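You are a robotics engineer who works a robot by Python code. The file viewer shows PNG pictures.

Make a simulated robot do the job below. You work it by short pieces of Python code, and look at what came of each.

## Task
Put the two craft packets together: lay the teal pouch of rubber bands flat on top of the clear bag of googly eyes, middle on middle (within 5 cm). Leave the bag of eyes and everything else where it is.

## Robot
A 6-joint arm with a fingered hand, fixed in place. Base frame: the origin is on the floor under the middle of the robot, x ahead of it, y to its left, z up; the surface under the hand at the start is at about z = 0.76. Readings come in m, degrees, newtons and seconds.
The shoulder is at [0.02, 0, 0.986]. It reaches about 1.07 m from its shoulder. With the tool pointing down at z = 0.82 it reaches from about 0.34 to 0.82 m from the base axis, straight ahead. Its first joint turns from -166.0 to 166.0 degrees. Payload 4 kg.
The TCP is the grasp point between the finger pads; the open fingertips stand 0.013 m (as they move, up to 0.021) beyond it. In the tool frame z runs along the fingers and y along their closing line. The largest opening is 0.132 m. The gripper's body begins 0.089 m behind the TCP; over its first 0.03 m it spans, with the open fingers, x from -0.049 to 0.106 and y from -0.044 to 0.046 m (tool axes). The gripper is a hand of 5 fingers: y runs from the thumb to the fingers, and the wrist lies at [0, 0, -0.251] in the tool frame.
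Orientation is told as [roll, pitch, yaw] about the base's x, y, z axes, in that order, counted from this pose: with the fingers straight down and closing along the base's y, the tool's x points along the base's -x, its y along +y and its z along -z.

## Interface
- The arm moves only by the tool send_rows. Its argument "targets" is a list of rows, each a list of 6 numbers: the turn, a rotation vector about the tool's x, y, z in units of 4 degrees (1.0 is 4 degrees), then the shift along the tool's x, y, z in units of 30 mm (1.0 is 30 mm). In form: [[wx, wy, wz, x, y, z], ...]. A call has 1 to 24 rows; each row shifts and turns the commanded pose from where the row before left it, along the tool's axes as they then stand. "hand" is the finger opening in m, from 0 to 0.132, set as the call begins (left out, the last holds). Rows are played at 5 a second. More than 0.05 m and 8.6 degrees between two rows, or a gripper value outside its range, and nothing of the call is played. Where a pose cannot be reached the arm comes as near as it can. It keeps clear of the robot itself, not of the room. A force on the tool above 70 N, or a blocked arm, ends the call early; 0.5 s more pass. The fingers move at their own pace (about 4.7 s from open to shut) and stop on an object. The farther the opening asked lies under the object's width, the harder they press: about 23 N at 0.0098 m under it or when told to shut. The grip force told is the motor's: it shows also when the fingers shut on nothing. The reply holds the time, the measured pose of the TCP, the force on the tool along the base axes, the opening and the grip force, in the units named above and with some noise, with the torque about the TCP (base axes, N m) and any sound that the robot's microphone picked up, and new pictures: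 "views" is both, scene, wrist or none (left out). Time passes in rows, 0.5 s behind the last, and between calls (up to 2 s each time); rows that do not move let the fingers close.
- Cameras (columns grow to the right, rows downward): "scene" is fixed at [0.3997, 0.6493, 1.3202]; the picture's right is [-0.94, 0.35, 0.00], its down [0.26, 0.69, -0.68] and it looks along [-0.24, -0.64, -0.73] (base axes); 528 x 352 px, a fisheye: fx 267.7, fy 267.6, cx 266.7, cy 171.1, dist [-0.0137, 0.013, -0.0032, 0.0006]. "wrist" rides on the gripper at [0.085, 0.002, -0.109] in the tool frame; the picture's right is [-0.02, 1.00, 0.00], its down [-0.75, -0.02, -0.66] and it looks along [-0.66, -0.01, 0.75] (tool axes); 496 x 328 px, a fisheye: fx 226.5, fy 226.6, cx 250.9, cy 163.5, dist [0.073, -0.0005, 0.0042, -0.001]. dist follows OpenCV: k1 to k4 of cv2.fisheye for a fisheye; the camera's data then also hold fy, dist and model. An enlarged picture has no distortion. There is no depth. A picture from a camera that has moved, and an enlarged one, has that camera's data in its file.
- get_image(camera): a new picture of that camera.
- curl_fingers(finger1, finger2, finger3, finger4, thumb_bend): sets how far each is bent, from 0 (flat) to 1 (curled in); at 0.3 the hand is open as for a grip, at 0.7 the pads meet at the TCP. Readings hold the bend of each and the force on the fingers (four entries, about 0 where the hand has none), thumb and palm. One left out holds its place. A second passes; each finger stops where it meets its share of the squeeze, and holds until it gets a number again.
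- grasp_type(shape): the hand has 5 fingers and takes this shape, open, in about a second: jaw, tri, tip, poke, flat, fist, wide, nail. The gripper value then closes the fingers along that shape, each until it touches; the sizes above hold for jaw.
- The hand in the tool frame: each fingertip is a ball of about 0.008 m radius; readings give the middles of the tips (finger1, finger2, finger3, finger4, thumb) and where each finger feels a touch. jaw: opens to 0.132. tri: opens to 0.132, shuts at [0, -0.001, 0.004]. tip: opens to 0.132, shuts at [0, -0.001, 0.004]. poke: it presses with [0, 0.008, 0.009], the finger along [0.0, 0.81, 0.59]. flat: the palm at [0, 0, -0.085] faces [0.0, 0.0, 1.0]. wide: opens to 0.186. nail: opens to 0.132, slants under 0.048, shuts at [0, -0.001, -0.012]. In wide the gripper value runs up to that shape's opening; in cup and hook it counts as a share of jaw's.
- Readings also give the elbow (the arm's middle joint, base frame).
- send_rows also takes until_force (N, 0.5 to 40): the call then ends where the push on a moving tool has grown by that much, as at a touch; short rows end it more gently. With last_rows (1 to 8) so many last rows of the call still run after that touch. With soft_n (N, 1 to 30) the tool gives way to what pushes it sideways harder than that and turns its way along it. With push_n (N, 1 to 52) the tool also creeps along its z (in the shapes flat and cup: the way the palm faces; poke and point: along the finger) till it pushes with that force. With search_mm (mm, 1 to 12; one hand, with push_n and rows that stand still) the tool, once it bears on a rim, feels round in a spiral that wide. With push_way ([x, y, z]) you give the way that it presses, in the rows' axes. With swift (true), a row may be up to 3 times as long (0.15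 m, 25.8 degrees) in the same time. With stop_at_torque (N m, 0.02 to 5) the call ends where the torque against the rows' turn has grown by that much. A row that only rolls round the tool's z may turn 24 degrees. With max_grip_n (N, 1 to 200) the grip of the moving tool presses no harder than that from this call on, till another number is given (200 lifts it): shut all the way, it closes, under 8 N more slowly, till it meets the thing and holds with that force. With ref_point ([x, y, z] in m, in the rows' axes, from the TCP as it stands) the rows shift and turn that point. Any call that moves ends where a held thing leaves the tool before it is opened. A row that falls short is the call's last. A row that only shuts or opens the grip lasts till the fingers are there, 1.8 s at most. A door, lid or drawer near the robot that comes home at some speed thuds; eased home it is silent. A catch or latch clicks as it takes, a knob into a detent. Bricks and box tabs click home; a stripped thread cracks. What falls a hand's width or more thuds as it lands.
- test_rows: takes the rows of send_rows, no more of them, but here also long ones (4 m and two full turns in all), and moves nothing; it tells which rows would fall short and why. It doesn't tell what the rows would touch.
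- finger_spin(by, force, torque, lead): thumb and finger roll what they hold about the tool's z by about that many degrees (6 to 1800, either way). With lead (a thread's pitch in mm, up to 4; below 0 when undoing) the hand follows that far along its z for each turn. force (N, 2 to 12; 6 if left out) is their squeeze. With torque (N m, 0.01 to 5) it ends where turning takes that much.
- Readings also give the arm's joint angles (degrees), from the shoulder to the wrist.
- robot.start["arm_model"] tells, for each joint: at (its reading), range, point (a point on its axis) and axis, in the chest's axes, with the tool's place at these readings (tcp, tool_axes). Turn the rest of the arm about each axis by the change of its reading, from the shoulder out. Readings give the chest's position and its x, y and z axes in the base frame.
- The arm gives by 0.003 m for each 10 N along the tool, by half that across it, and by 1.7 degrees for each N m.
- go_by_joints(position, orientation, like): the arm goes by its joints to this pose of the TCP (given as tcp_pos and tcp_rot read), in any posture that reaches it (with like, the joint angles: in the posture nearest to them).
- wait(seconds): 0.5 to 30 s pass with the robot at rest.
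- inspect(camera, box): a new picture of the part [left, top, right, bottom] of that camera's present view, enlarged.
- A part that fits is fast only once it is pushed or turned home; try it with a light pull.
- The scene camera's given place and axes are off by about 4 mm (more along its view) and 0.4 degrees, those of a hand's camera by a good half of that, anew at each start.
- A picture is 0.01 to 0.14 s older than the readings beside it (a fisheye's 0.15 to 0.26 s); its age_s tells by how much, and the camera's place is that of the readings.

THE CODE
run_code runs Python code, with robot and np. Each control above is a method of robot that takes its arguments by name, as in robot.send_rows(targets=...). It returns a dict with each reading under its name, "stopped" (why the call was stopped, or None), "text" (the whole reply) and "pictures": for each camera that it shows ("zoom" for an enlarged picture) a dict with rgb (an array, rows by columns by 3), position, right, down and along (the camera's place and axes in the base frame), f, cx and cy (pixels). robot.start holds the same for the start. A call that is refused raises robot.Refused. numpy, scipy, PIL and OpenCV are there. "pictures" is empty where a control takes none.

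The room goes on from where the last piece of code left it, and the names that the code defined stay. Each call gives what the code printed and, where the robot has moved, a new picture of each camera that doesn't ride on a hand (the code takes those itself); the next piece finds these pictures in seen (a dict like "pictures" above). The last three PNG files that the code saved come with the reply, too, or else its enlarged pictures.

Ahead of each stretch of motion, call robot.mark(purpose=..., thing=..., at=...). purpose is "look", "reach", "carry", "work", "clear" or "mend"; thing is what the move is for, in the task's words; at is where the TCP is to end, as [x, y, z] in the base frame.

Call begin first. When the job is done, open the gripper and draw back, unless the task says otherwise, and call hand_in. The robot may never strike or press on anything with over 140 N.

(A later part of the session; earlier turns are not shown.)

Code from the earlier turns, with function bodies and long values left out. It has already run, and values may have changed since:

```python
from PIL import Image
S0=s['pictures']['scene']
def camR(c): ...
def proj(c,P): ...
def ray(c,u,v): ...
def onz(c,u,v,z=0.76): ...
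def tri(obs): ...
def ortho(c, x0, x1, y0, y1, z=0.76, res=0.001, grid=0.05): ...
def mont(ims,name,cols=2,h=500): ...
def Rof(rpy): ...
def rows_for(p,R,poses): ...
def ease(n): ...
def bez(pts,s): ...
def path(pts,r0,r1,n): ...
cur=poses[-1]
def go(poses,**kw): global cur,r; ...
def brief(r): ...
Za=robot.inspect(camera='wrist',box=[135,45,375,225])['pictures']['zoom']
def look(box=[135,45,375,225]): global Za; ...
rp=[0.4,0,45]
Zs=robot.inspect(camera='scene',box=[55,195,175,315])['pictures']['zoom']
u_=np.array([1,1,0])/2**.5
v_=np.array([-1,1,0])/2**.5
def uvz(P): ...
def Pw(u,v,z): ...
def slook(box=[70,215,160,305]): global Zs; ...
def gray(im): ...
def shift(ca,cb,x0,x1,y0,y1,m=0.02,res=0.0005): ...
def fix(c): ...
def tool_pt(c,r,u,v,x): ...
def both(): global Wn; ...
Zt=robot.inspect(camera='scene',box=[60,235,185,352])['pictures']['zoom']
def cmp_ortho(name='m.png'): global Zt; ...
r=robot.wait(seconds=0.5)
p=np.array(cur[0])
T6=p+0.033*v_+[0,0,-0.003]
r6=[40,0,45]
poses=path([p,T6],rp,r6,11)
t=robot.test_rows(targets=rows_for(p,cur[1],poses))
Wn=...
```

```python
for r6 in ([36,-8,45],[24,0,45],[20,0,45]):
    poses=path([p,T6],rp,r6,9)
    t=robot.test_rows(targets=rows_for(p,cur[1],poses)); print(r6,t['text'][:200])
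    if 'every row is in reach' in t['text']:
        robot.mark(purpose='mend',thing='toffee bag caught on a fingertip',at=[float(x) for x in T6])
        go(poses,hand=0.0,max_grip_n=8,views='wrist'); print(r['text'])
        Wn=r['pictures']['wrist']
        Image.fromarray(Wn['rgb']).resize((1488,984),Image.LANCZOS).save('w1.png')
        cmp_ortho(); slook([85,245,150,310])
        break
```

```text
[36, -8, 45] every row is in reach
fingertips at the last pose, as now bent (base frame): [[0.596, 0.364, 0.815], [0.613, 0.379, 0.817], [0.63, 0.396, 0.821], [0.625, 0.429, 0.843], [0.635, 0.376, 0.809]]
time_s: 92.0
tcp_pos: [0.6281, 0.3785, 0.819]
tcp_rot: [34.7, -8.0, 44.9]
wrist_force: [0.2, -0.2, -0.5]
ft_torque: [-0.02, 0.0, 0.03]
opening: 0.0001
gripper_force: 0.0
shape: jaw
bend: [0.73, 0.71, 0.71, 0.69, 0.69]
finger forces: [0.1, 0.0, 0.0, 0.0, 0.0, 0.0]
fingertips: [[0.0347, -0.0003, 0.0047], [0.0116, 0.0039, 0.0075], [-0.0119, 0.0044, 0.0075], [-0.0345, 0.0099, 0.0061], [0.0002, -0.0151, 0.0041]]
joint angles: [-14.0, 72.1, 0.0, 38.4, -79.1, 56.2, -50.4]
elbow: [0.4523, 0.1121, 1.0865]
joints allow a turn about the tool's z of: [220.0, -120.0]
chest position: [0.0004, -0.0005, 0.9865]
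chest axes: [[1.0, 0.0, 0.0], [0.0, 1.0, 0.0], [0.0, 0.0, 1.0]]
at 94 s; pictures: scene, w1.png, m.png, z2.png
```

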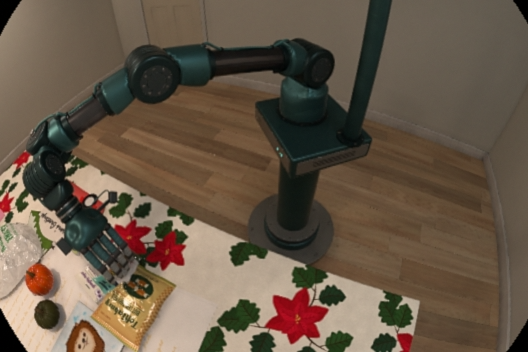

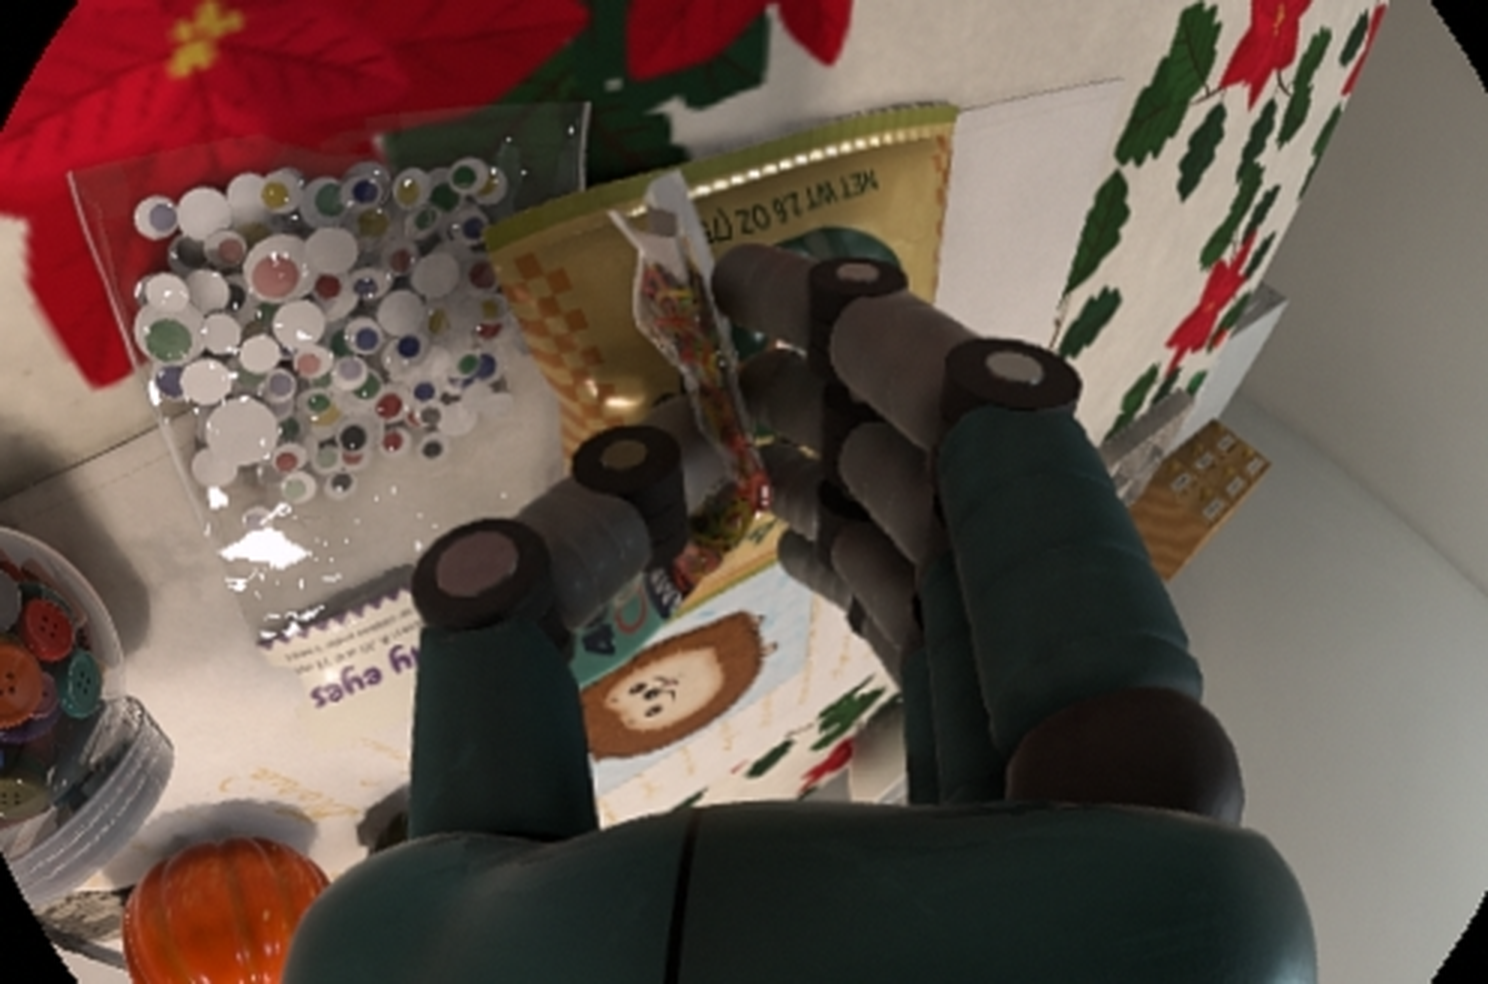

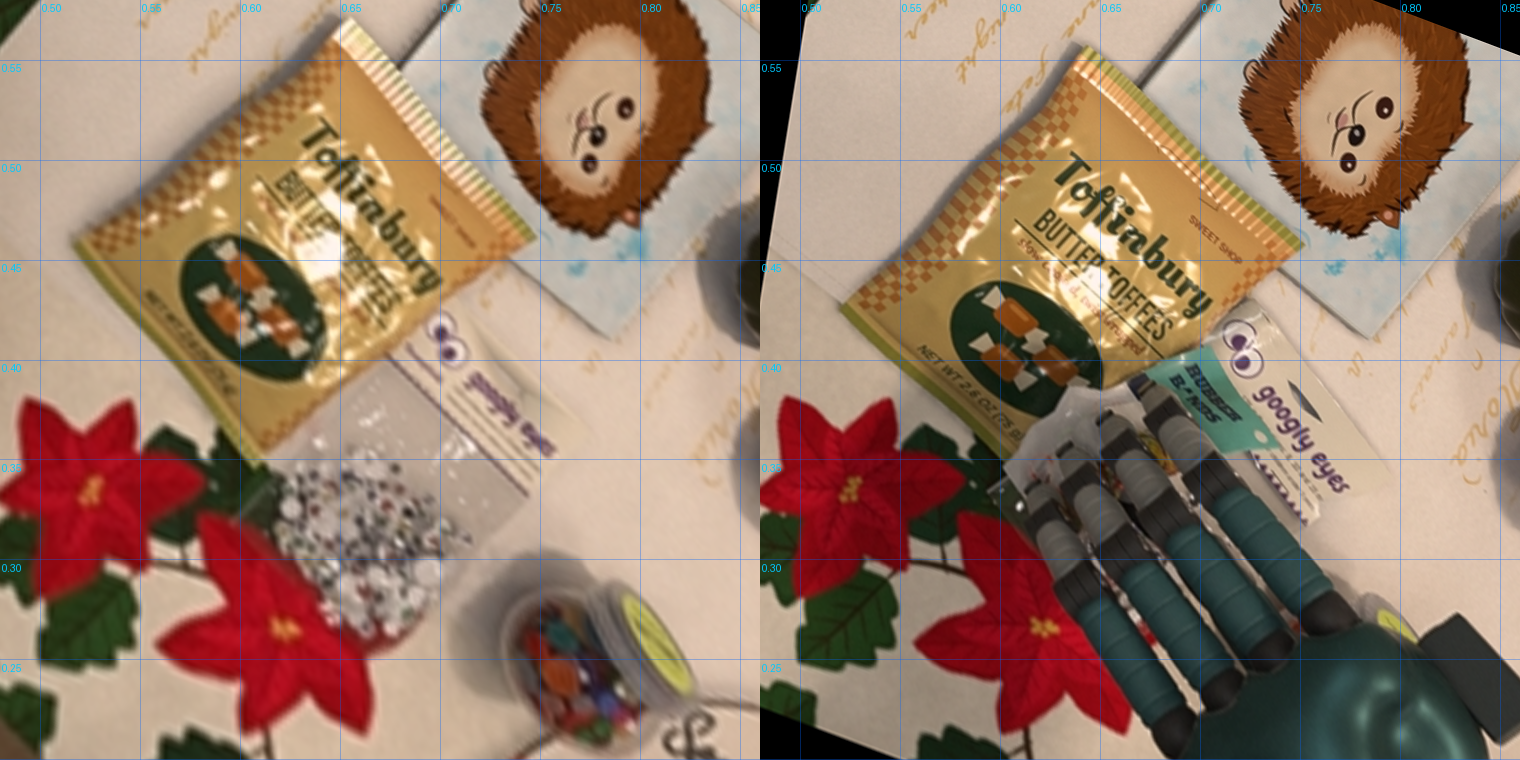

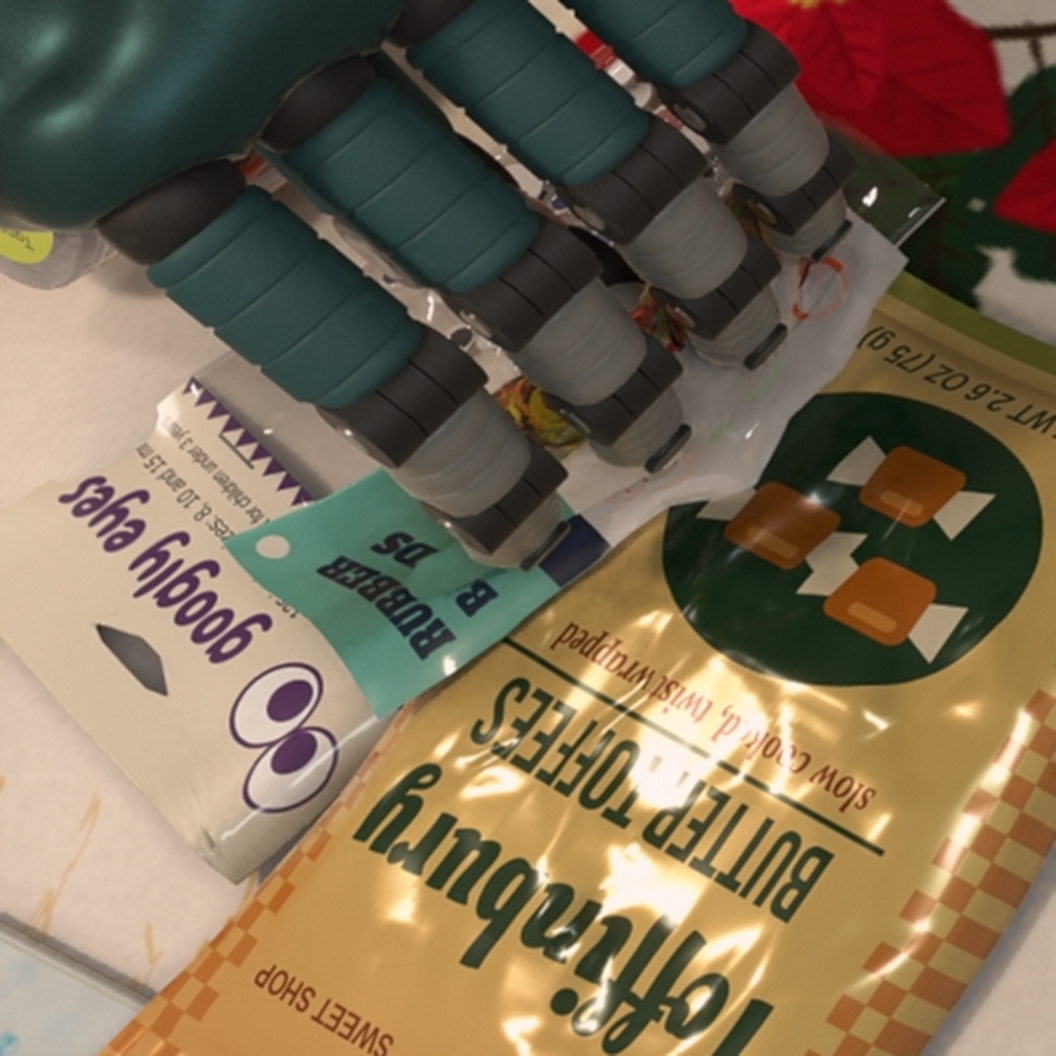

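```python
p=np.array(cur[0]); F=np.array([0.37,0.52,0.797]); rf=[-22,0,45]
poses=path([p,p+[-0.02,0.01,0.05],F+[0.03,-0.02,0.08],F],r6,rf,20)
t=robot.test_rows(targets=rows_for(p,cur[1],poses)); print(t['text'][:200])
if 'every row is in reach' in t['text']:
    robot.mark(purpose='mend',thing='teal pouch of rubber bands',at=[float(x) for x in F])
    go(poses,views='wrist'); print(r['text'])
    Wn=r['pictures']['wrist']
    Image.fromarray(Wn['rgb']).resize((1488,984),Image.LANCZOS).save('w1.png')
    look([155,50,355,250]); cmp_ortho()
```

```text
every row is in reach
fingertips at the last pose, as now bent (base frame): [[0.349, 0.493, 0.787], [0.361, 0.513, 0.781], [0.378, 0.53, 0.781], [0.396, 0.545, 0.785], [0.38, 0.511, 0.792]]
time_s: 100.8
tcp_pos: [0.3704, 0.5215, 0.7895]
tcp_rot: [-23.1, -0.1, 44.8]
wrist_force: [-0.3, 0.4, 0.7]
ft_torque: [-0.01, 0.01, 0.01]
opening: 0.0001
gripper_force: 8.3
shape: jaw
bend: [0.74, 0.7, 0.7, 0.73, 0.69]
finger forces: [0.0, 0.0, 0.0, 0.1, 0.1, 0.1]
fingertips: [[0.0347, -0.003, 0.0031], [0.0119, 0.0064, 0.0076], [-0.0125, 0.005, 0.0075], [-0.0352, 0.0009, 0.0038], [0.0003, -0.0103, 0.0024]]
joint angles: [-68.7, 51.7, 0.0, 83.4, 33.7, 49.4, -91.1]
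elbow: [0.1593, 0.3585, 1.2367]
joints allow a turn about the tool's z of: [260.0, -80.0]
chest position: [0.0004, -0.0005, 0.9865]
chest axes: [[1.0, 0.0, 0.0], [0.0, 1.0, 0.0], [0.0, 0.0, 1.0]]
at 103 s; pictures: scene, w1.png, z1.png, m.png
```

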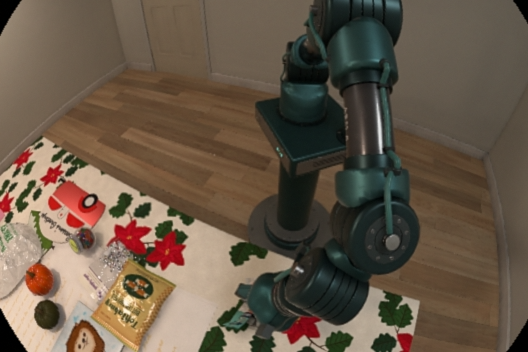

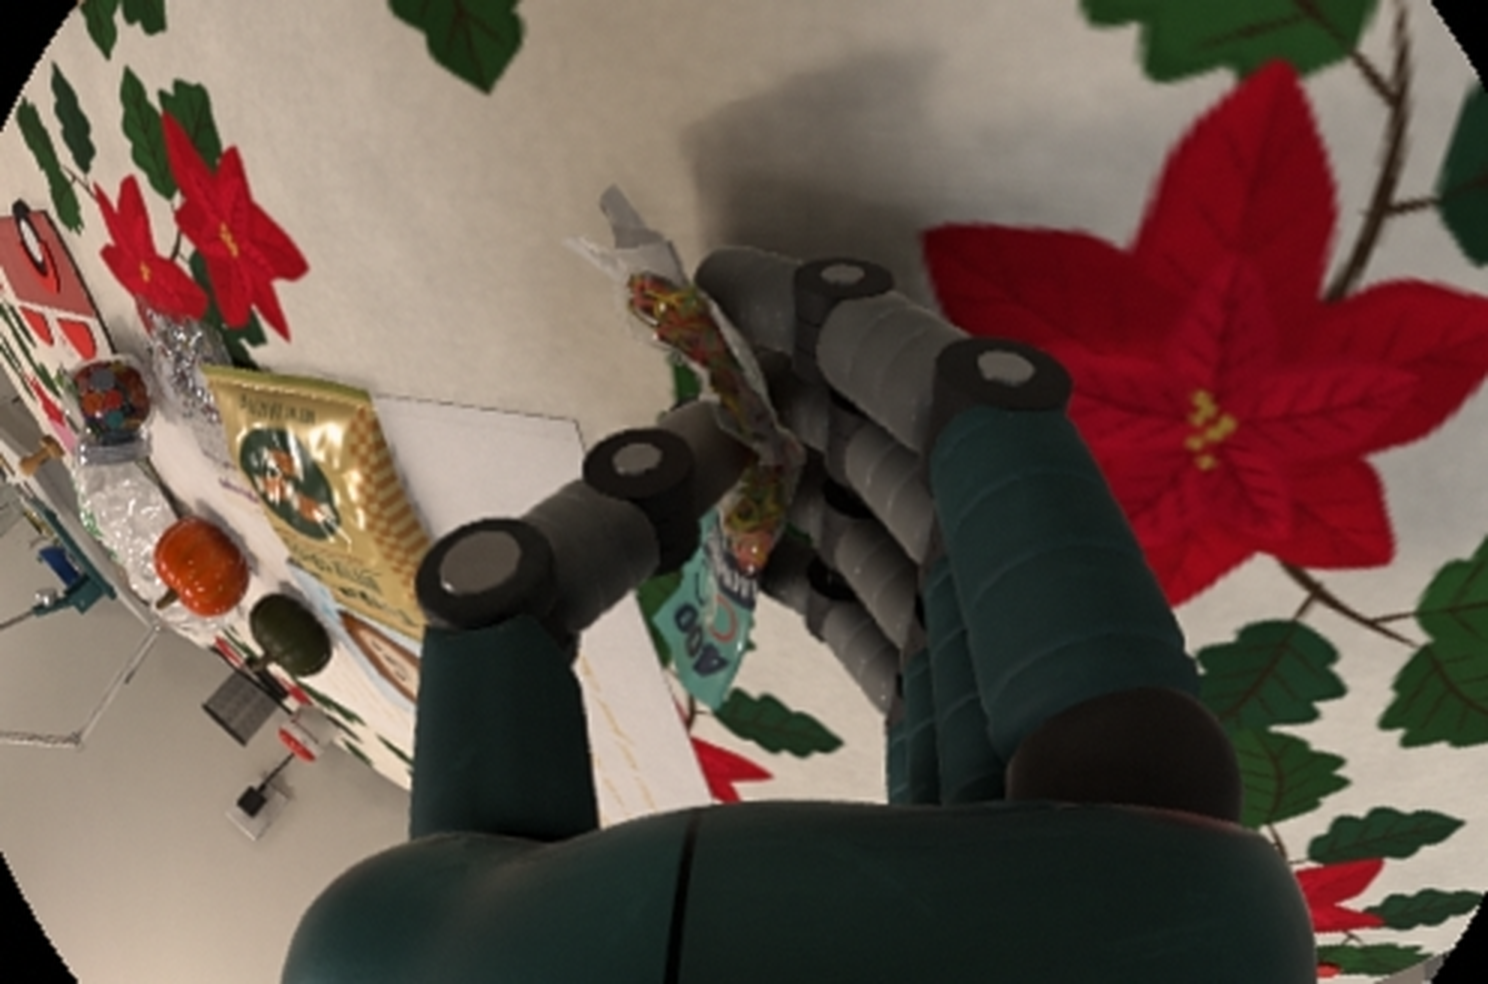

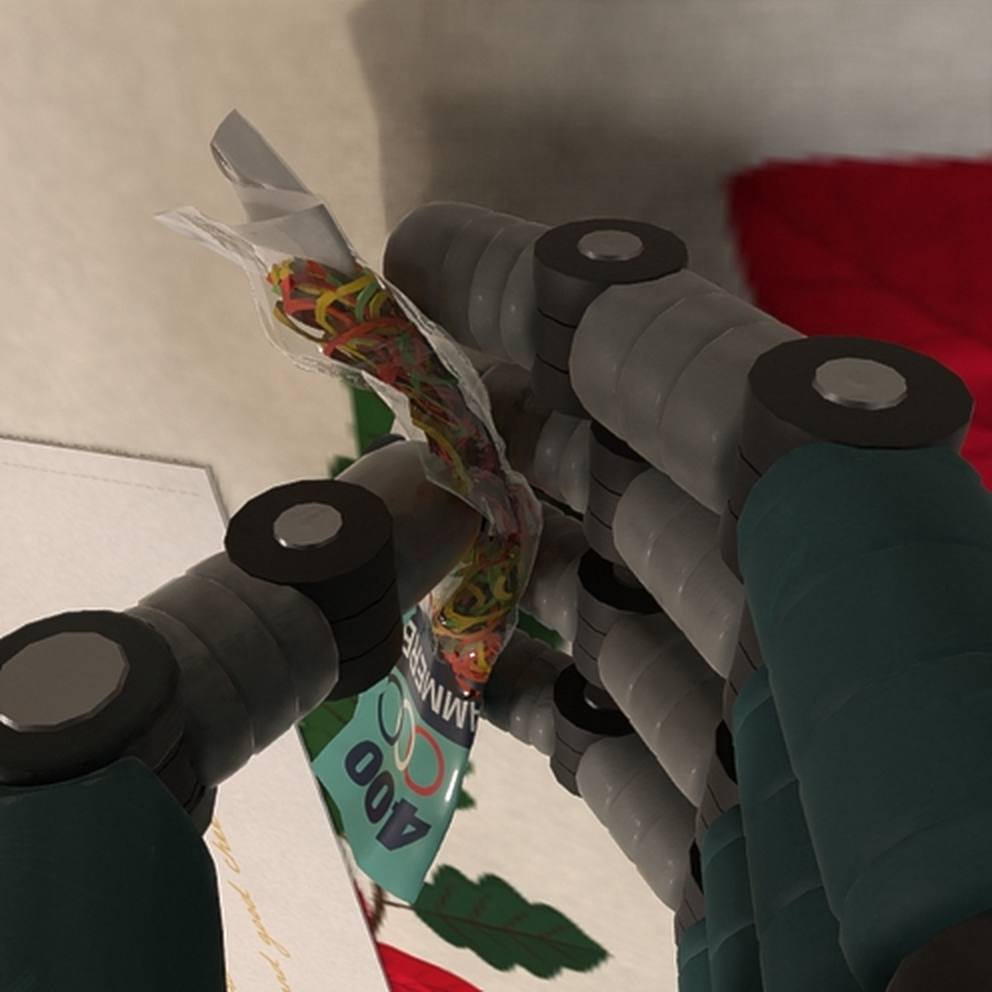

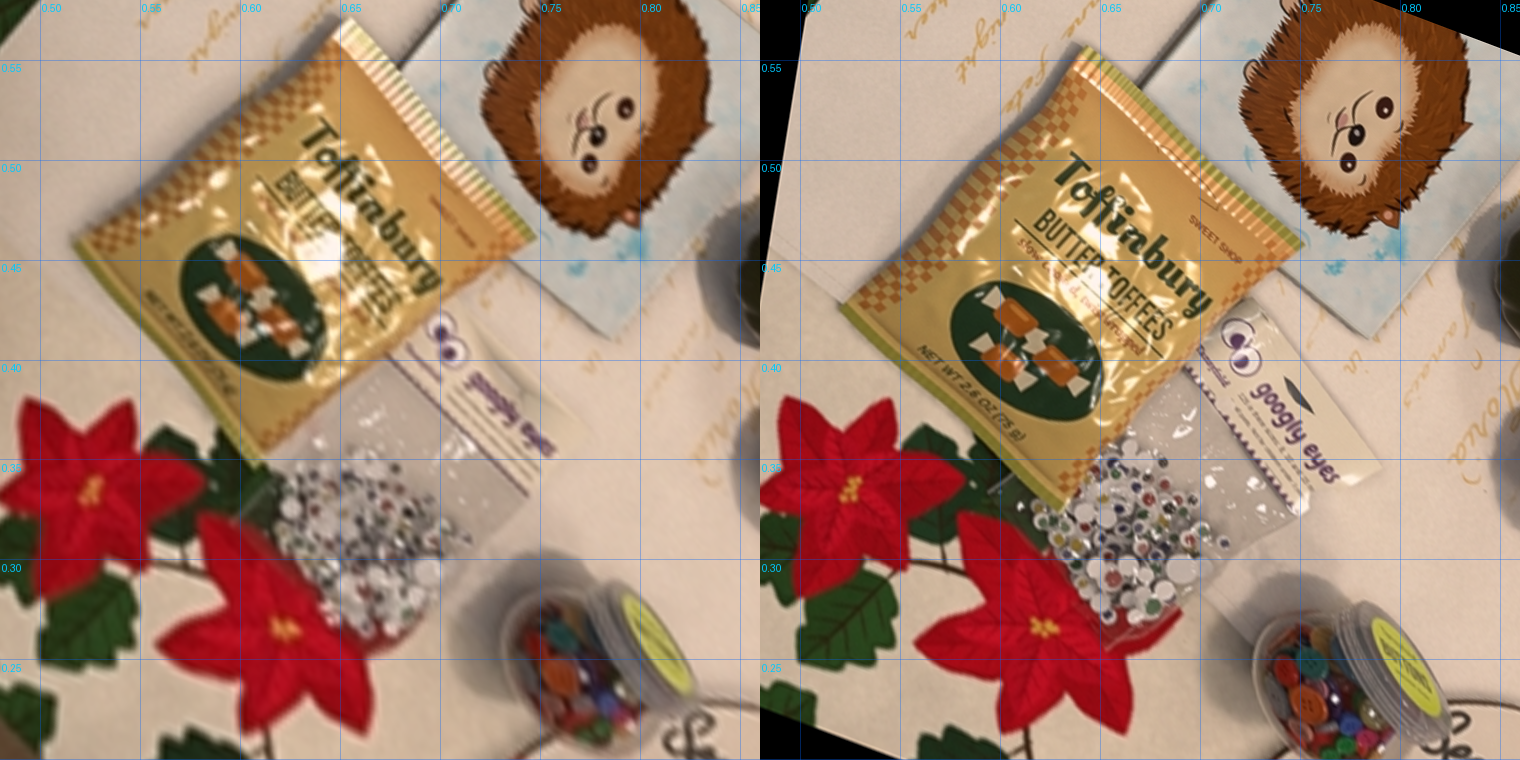

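```python
def sync():
    global cur
    cur=(np.array(r['tcp_pos']),Rof(r['tcp_rot'])); return np.array(r['tcp_pos']),np.array(r['tcp_rot'])
p,ro=sync()
F=np.array([0.37,0.52,0.76])
def L(u,v,h): return F+u*u_+v*v_+np.array([0,0,h])
def luv(P): P=np.array(P)-F; return np.round([P@u_,P@v_,P[2]],4)
T7=L(0.001,0.004,0.036); r7=[0,0,45]
robot.mark(purpose='mend',thing='teal pouch of rubber bands',at=[float(x) for x in T7])
go([cur]*3+path([p,T7],ro,r7,12)[1:],hand=0.03) if False else None
n=16; poses=[]
for i in range(1,n+1):
    t=i/n; s=t*t*(3-2*t)
    poses.append((p+(T7-p)*t,Rof(ro*(1-s)+np.array(r7)*s)))
go(poses,hand=0.09,views='wrist'); print(r['text'])
Wn=r['pictures']['wrist']
Image.fromarray(Wn['rgb']).resize((1488,984),Image.LANCZOS).save('w1.png')
look([155,40,355,240]); slook([205,272,285,352])
```

```text
time_s: 106.3
tcp_pos: [0.3681, 0.5236, 0.7962]
tcp_rot: [-0.6, 0.1, 44.8]
wrist_force: [-0.4, -0.1, -0.2]
ft_torque: [0.01, -0.01, 0.03]
opening: 0.0917
gripper_force: 0.0
shape: jaw
bend: [0.43, 0.42, 0.42, 0.42, 0.42]
finger forces: [0.0, 0.0, 0.1, 0.1, 0.0, 0.1]
fingertips: [[0.0342, 0.0528, 0.005], [0.0119, 0.0531, 0.0046], [-0.0125, 0.0537, 0.0047], [-0.0355, 0.0532, 0.0048], [-0.0003, -0.0541, 0.0033]]
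joint angles: [-56.6, 45.4, 0.0, 90.6, 0.8, 44.2, -78.7]
elbow: [0.2139, 0.2927, 1.2766]
joints allow a turn about the tool's z of: [250.0, -90.0]
chest position: [0.0004, -0.0005, 0.9865]
chest axes: [[1.0, 0.0, 0.0], [0.0, 1.0, 0.0], [0.0, 0.0, 1.0]]
at 108 s; pictures: scene, w1.png, z1.png, z2.png
```

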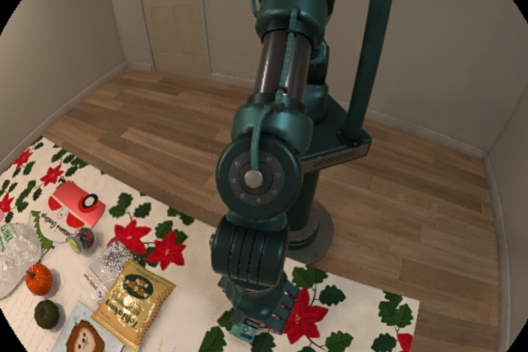

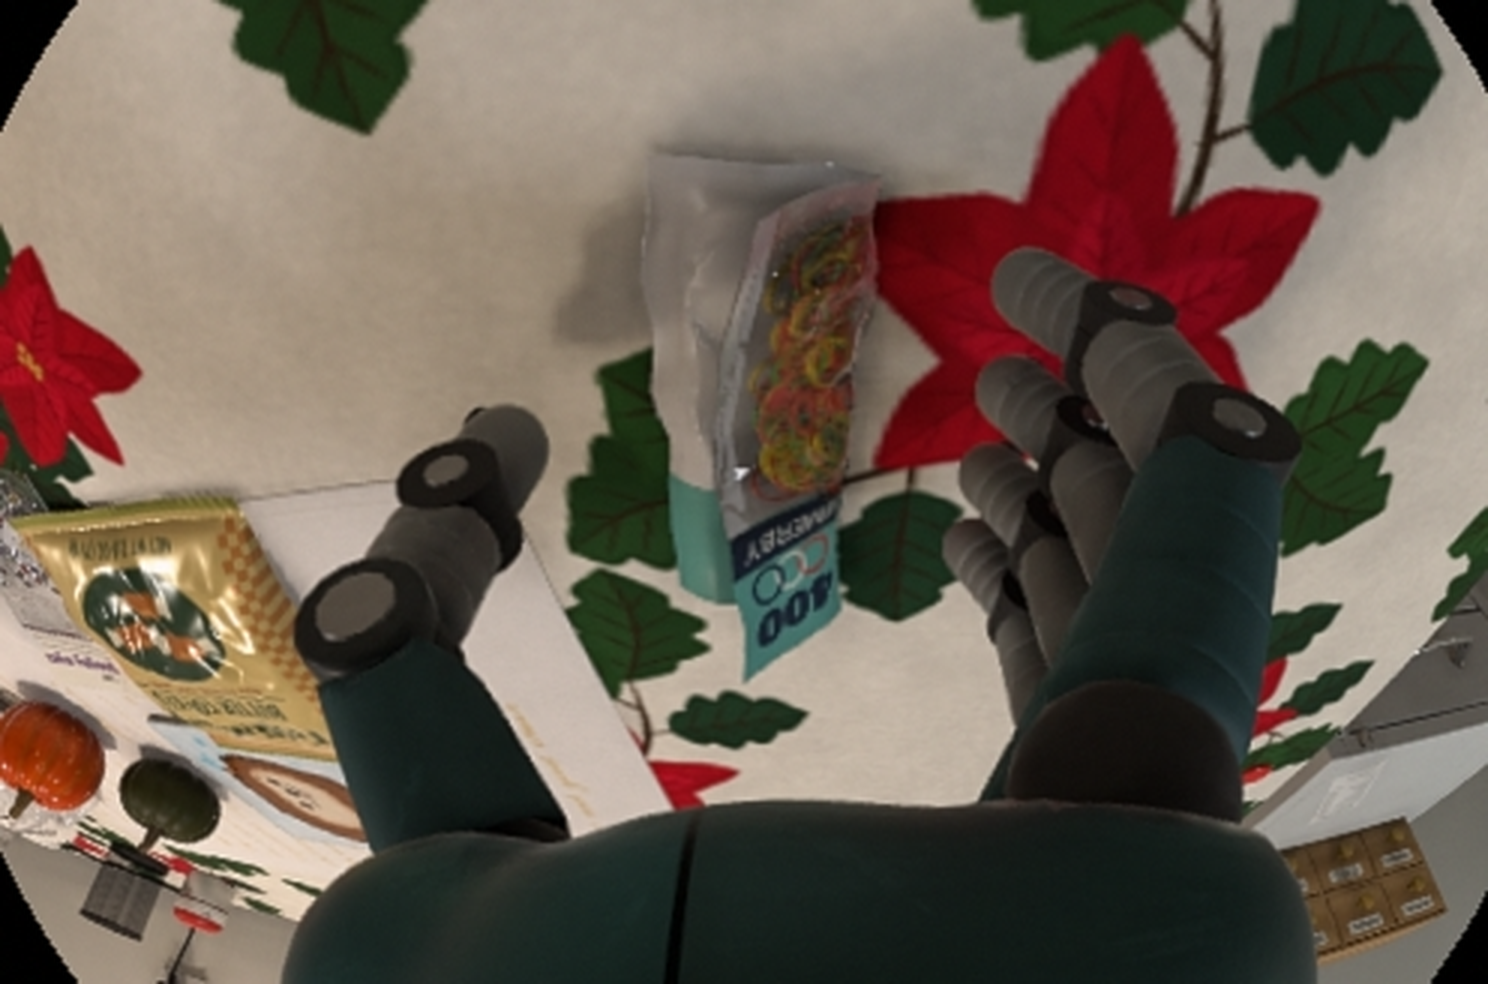

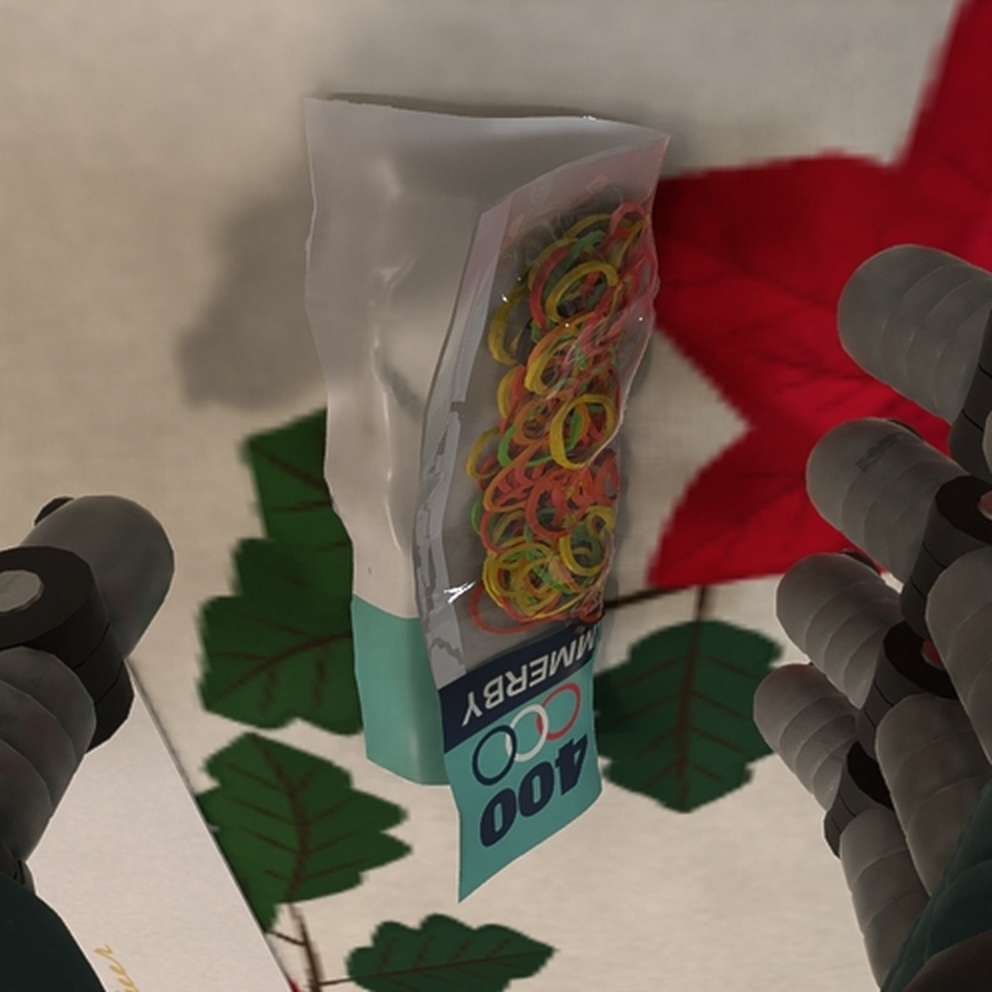

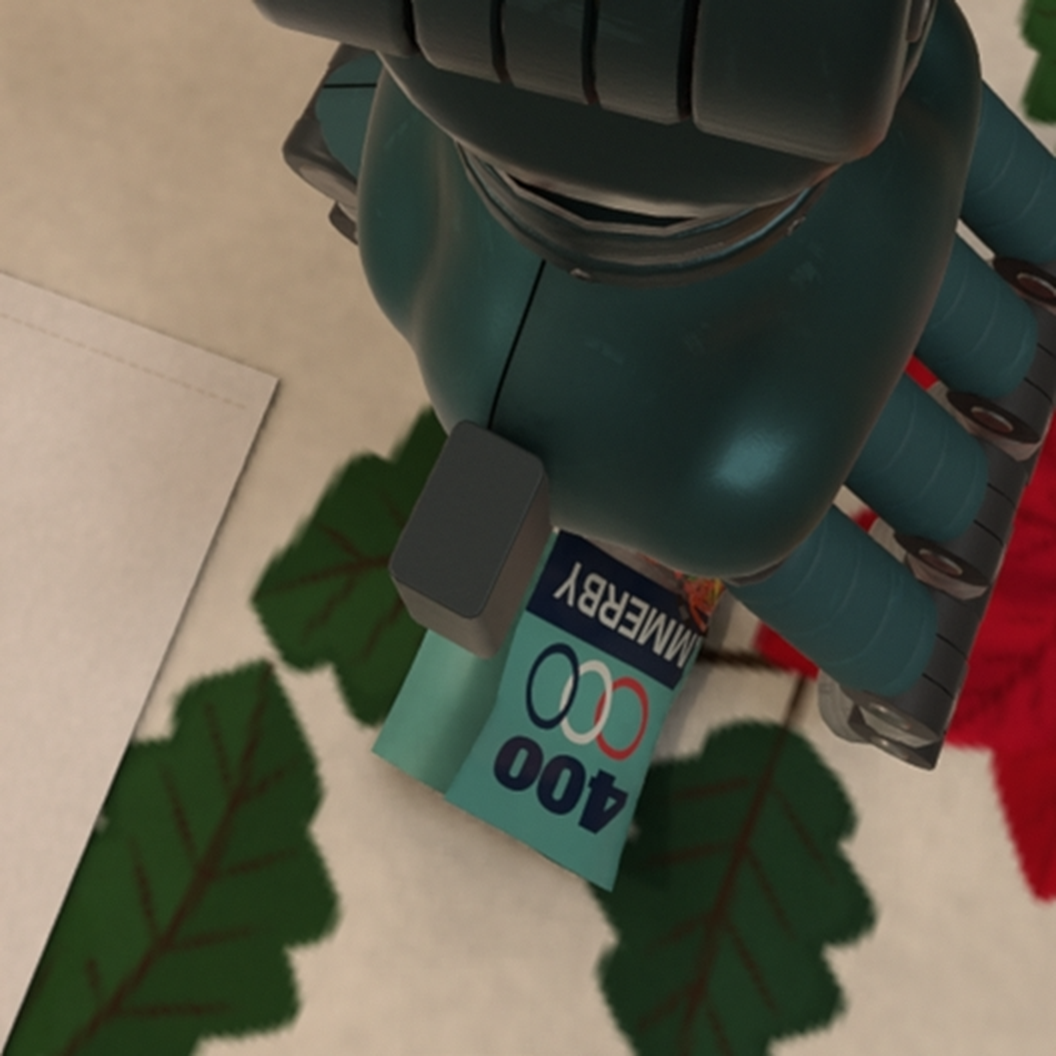

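```python
Zw13=Za; Zs13=Zs
print(shift(Zw13,Zs13,0.40,0.45,0.50,0.53), shift(Wn,S0,0.26,0.31,0.52,0.57))
def fix2(c):
    c=dict(c); c['position']=np.array(c['position'])+[-0.002,0.009,0]; return c
for n,(a,b) in {'hdr corner':((460,902),(443,796)),'ridge':((602,792),(611,891)),'blue ring':((493,755),(552,686)),'red ring':((560,709),(622,716)),'low corner':((367,760),(373,750)),'stripe':((440,690),(560,531))}.items():
    P,e=tri([(Zw13,a[0]/2,a[1]/2),(fix2(Zs13),b[0]/2,b[1]/2)]); print(n,luv(P),e)
for n,a,z in [('low corner',(304,98),0.764),('fold',(670,136),0.764),('up corner',(482,212),0.795),('low mid',(325,440),0.764),('fold mid',(622,440),0.766),('up mid',(420,480),0.795)]:
    print(n,luv(onz(Zw13,a[0]/2,a[1]/2,z)))
print(luv(r['tcp_pos']))
look([155,40,355,240]); slook([205,272,285,352])
```

```text
(-0.005, 0.0075, 0.75) (-0.002, 0.01, 0.93)
hdr corner [ 0.0812 -0.0012  0.0378] [0.0002, 0.0002]
ridge [0.0793 0.0287 0.0124] [0.0005, 0.0005]
blue ring [0.0574 0.0059 0.021 ] [0.0006, 0.0006]
red ring [0.0552 0.0189 0.0112] [0.0003, 0.0003]
low corner [ 0.0781 -0.0219  0.004 ] [0.0005, 0.0005]
stripe [ 0.0356 -0.0033  0.0253] [0.0003, 0.0003]
low corner [-0.0526 -0.0182  0.004 ]
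fold [-0.047   0.0302  0.004 ]
up corner [-0.0479  0.0052  0.035 ]
low mid [-0.0016 -0.0217  0.004 ]
fold mid [-0.0019  0.027   0.006 ]
up mid [-0.0135 -0.0037  0.035 ]
[0.0012 0.0039 0.0362]
at 111 s; pictures: z1.png, z2.png
```

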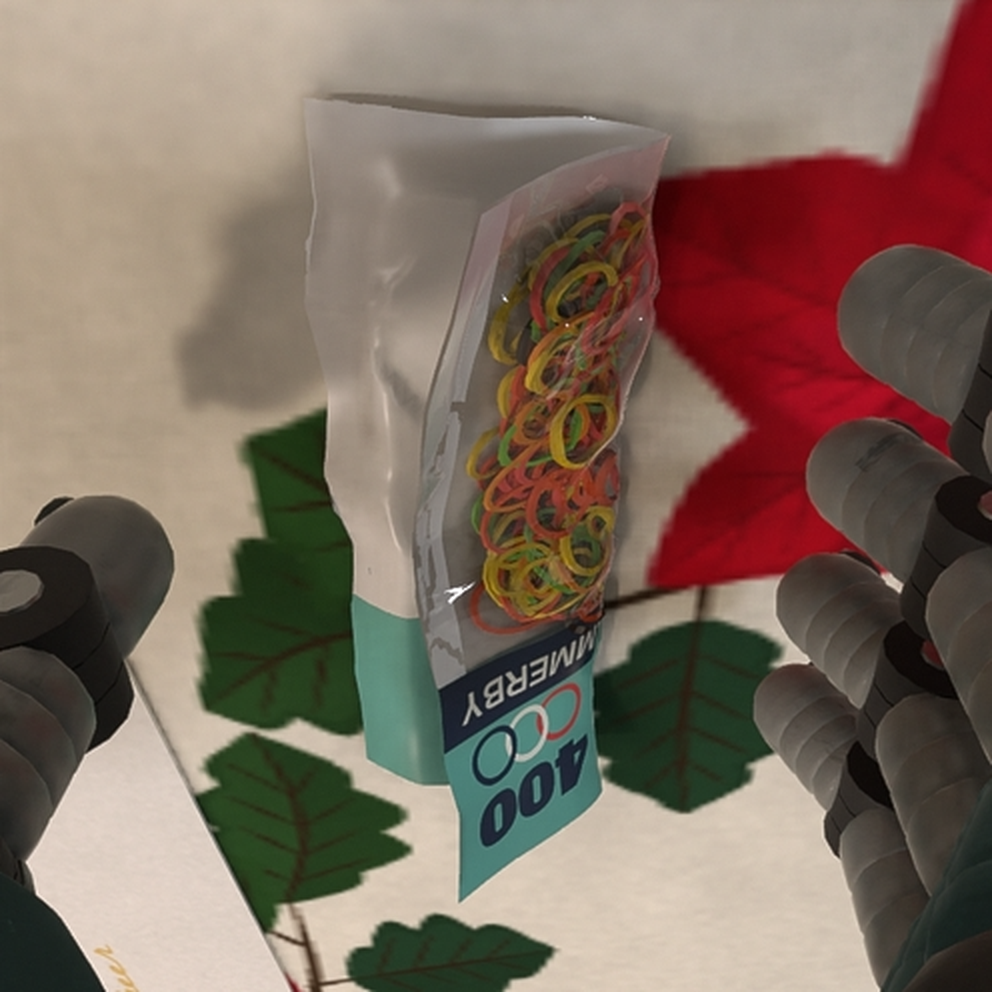

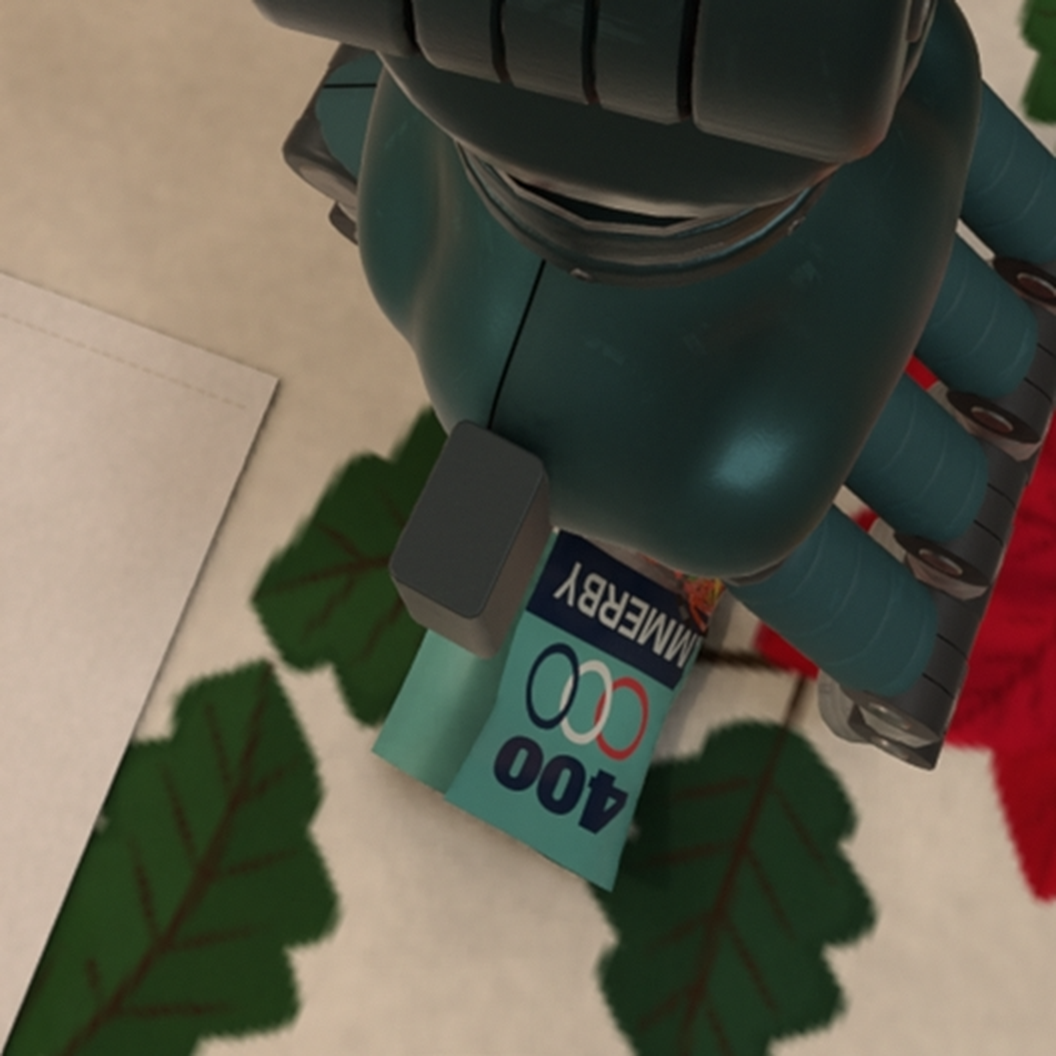

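```python
p,ro=sync()
P1=L(0.008,0.009,0.0205); r1=[-8,0,45]; P2=L(0.008,0.026,0.0188); r2=[-5,0,45]
robot.mark(purpose='mend',thing='teal pouch of rubber bands',at=[float(x) for x in P2])
go(path([p,P1],ro,r1,8),hand=0.046); brief(r); print(luv(r['tcp_pos']))
look([155,40,355,240]); Zq=Za
p=np.array(cur[0])
go([(p+(P2-p)*min(1,i/7),Rof(np.array(r1)+(np.array(r2)-r1)*min(1,i/7))) for i in range(1,10)],hand=0.003,max_grip_n=8); brief(r); print(luv(r['tcp_pos']))
look([155,40,355,240]); mont([Zq,Za],'z1.png',h=850); slook([205,272,285,352])
```

```text
stopped None
tcp_pos [0.3695, 0.5315, 0.7807]
tcp_rot [-7.5, -0.2, 45.1]
wrist_force [-0.2, 0.4, -0.8]
ft_torque [0.03, 0.02, 0.02]
opening 0.0464
gripper_force 0.0
finger forces [0.0, 0.1, 0.0, 0.0, 0.0, 0.0]
fingertips [[0.0353, 0.0309, 0.005], [0.0124, 0.0309, 0.0051], [-0.0122, 0.0303, 0.0046], [-0.0349, 0.0308, 0.0049], [0.0, -0.0341, 0.0031]]
[0.0078 0.0085 0.0207]
stopped None
tcp_pos [0.3575, 0.542, 0.7791]
tcp_rot [-4.6, 0.0, 45.0]
wrist_force [0.2, 1.1, 1.8]
ft_torque [0.01, -0.03, -0.03]
opening 0.0029
gripper_force 3.9
finger forces [0.1, 0.0, 0.1, 0.1, 0.0, 0.1]
fingertips [[0.0349, 0.007, 0.0053], [0.012, 0.0078, 0.005], [-0.012, 0.0087, 0.0055], [-0.0352, 0.006, 0.005], [0.0, -0.0125, 0.0037]]
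[0.0067 0.0244 0.0191]
at 118 s; pictures: scene, z1.png, z2.png
```

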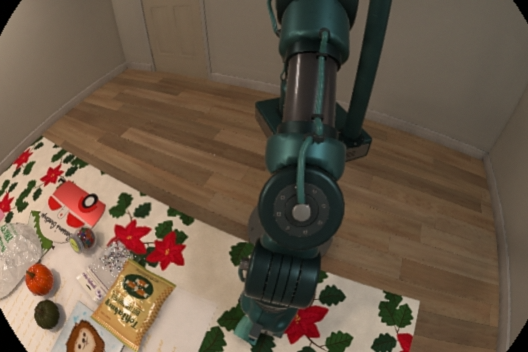

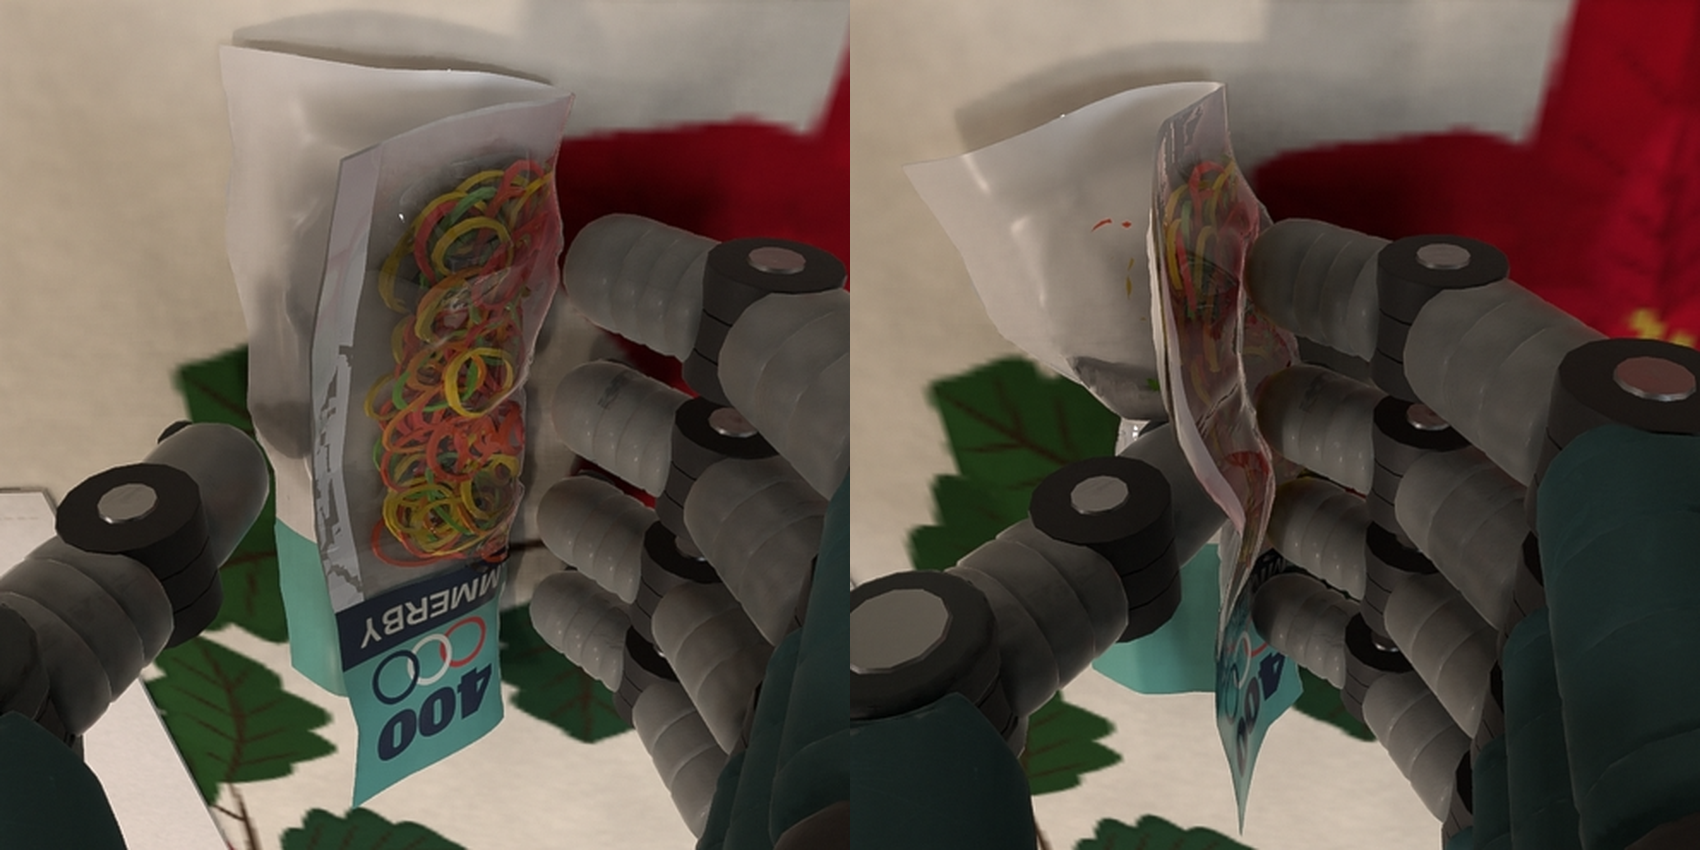

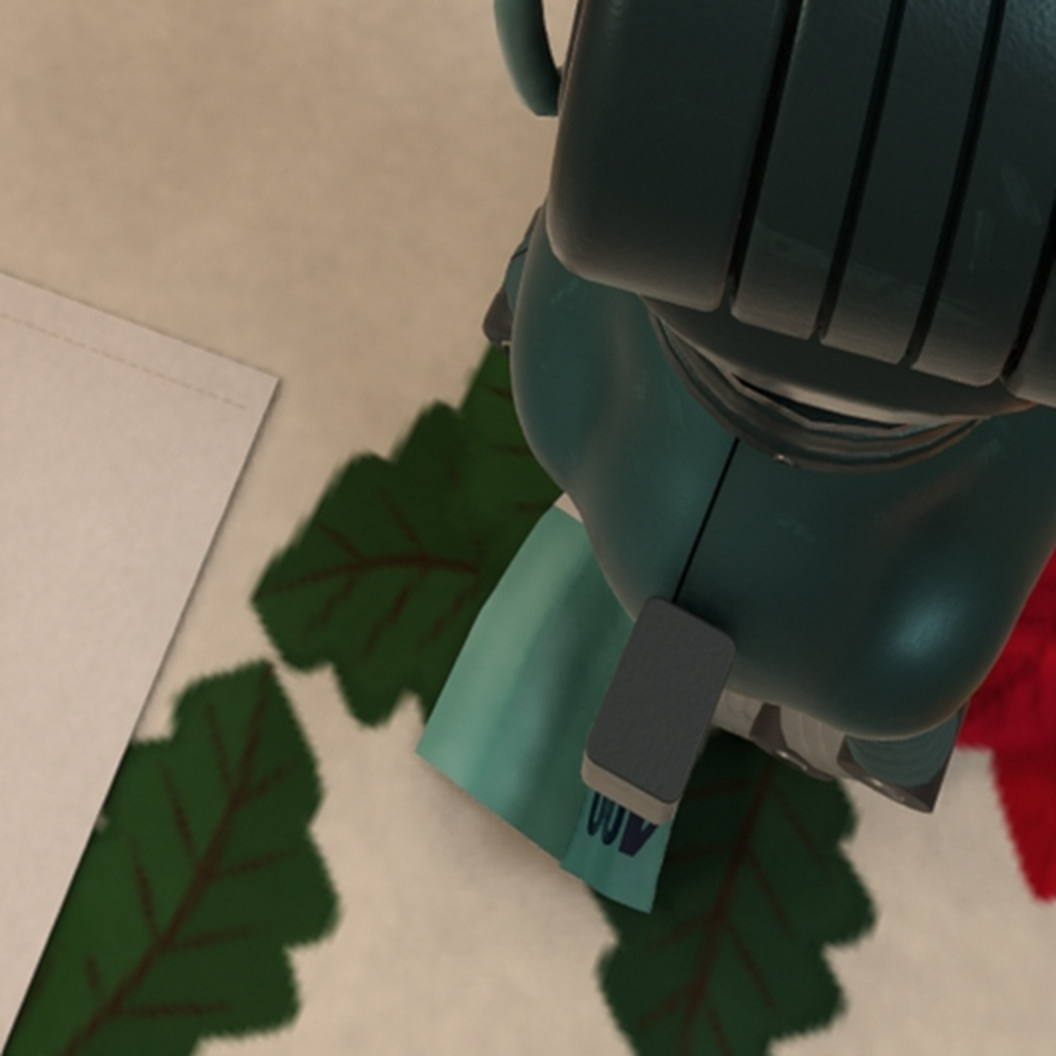

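```python
P3=L(0.008,0.026,0.07); r3=[5,0,45]
robot.mark(purpose='mend',thing='teal pouch of rubber bands',at=[float(x) for x in P3])
go(path([cur[0],P3],r2,r3,8),views='wrist'); brief(r); print(luv(r['tcp_pos']))
Wn=r['pictures']['wrist']
Image.fromarray(Wn['rgb']).resize((1488,984),Image.LANCZOS).save('w1.png')
look([145,30,365,250]); slook([205,272,285,352])
```

```text
stopped None
tcp_pos [0.3567, 0.5422, 0.8293]
tcp_rot [5.2, -0.1, 45.2]
wrist_force [-0.1, 0.0, -0.5]
ft_torque [0.02, 0.02, -0.06]
opening 0.0023
gripper_force 0.2
finger forces [0.0, 0.1, 0.0, 0.0, 0.0, 0.0]
fingertips [[0.0355, 0.0067, 0.0063], [0.0124, 0.0068, 0.005], [-0.0116, 0.0062, 0.0064], [-0.0352, 0.006, 0.005], [0.0002, -0.014, 0.0034]]
[0.0063 0.0251 0.0693]
at 122 s; pictures: scene, w1.png, z1.png, z2.png
```

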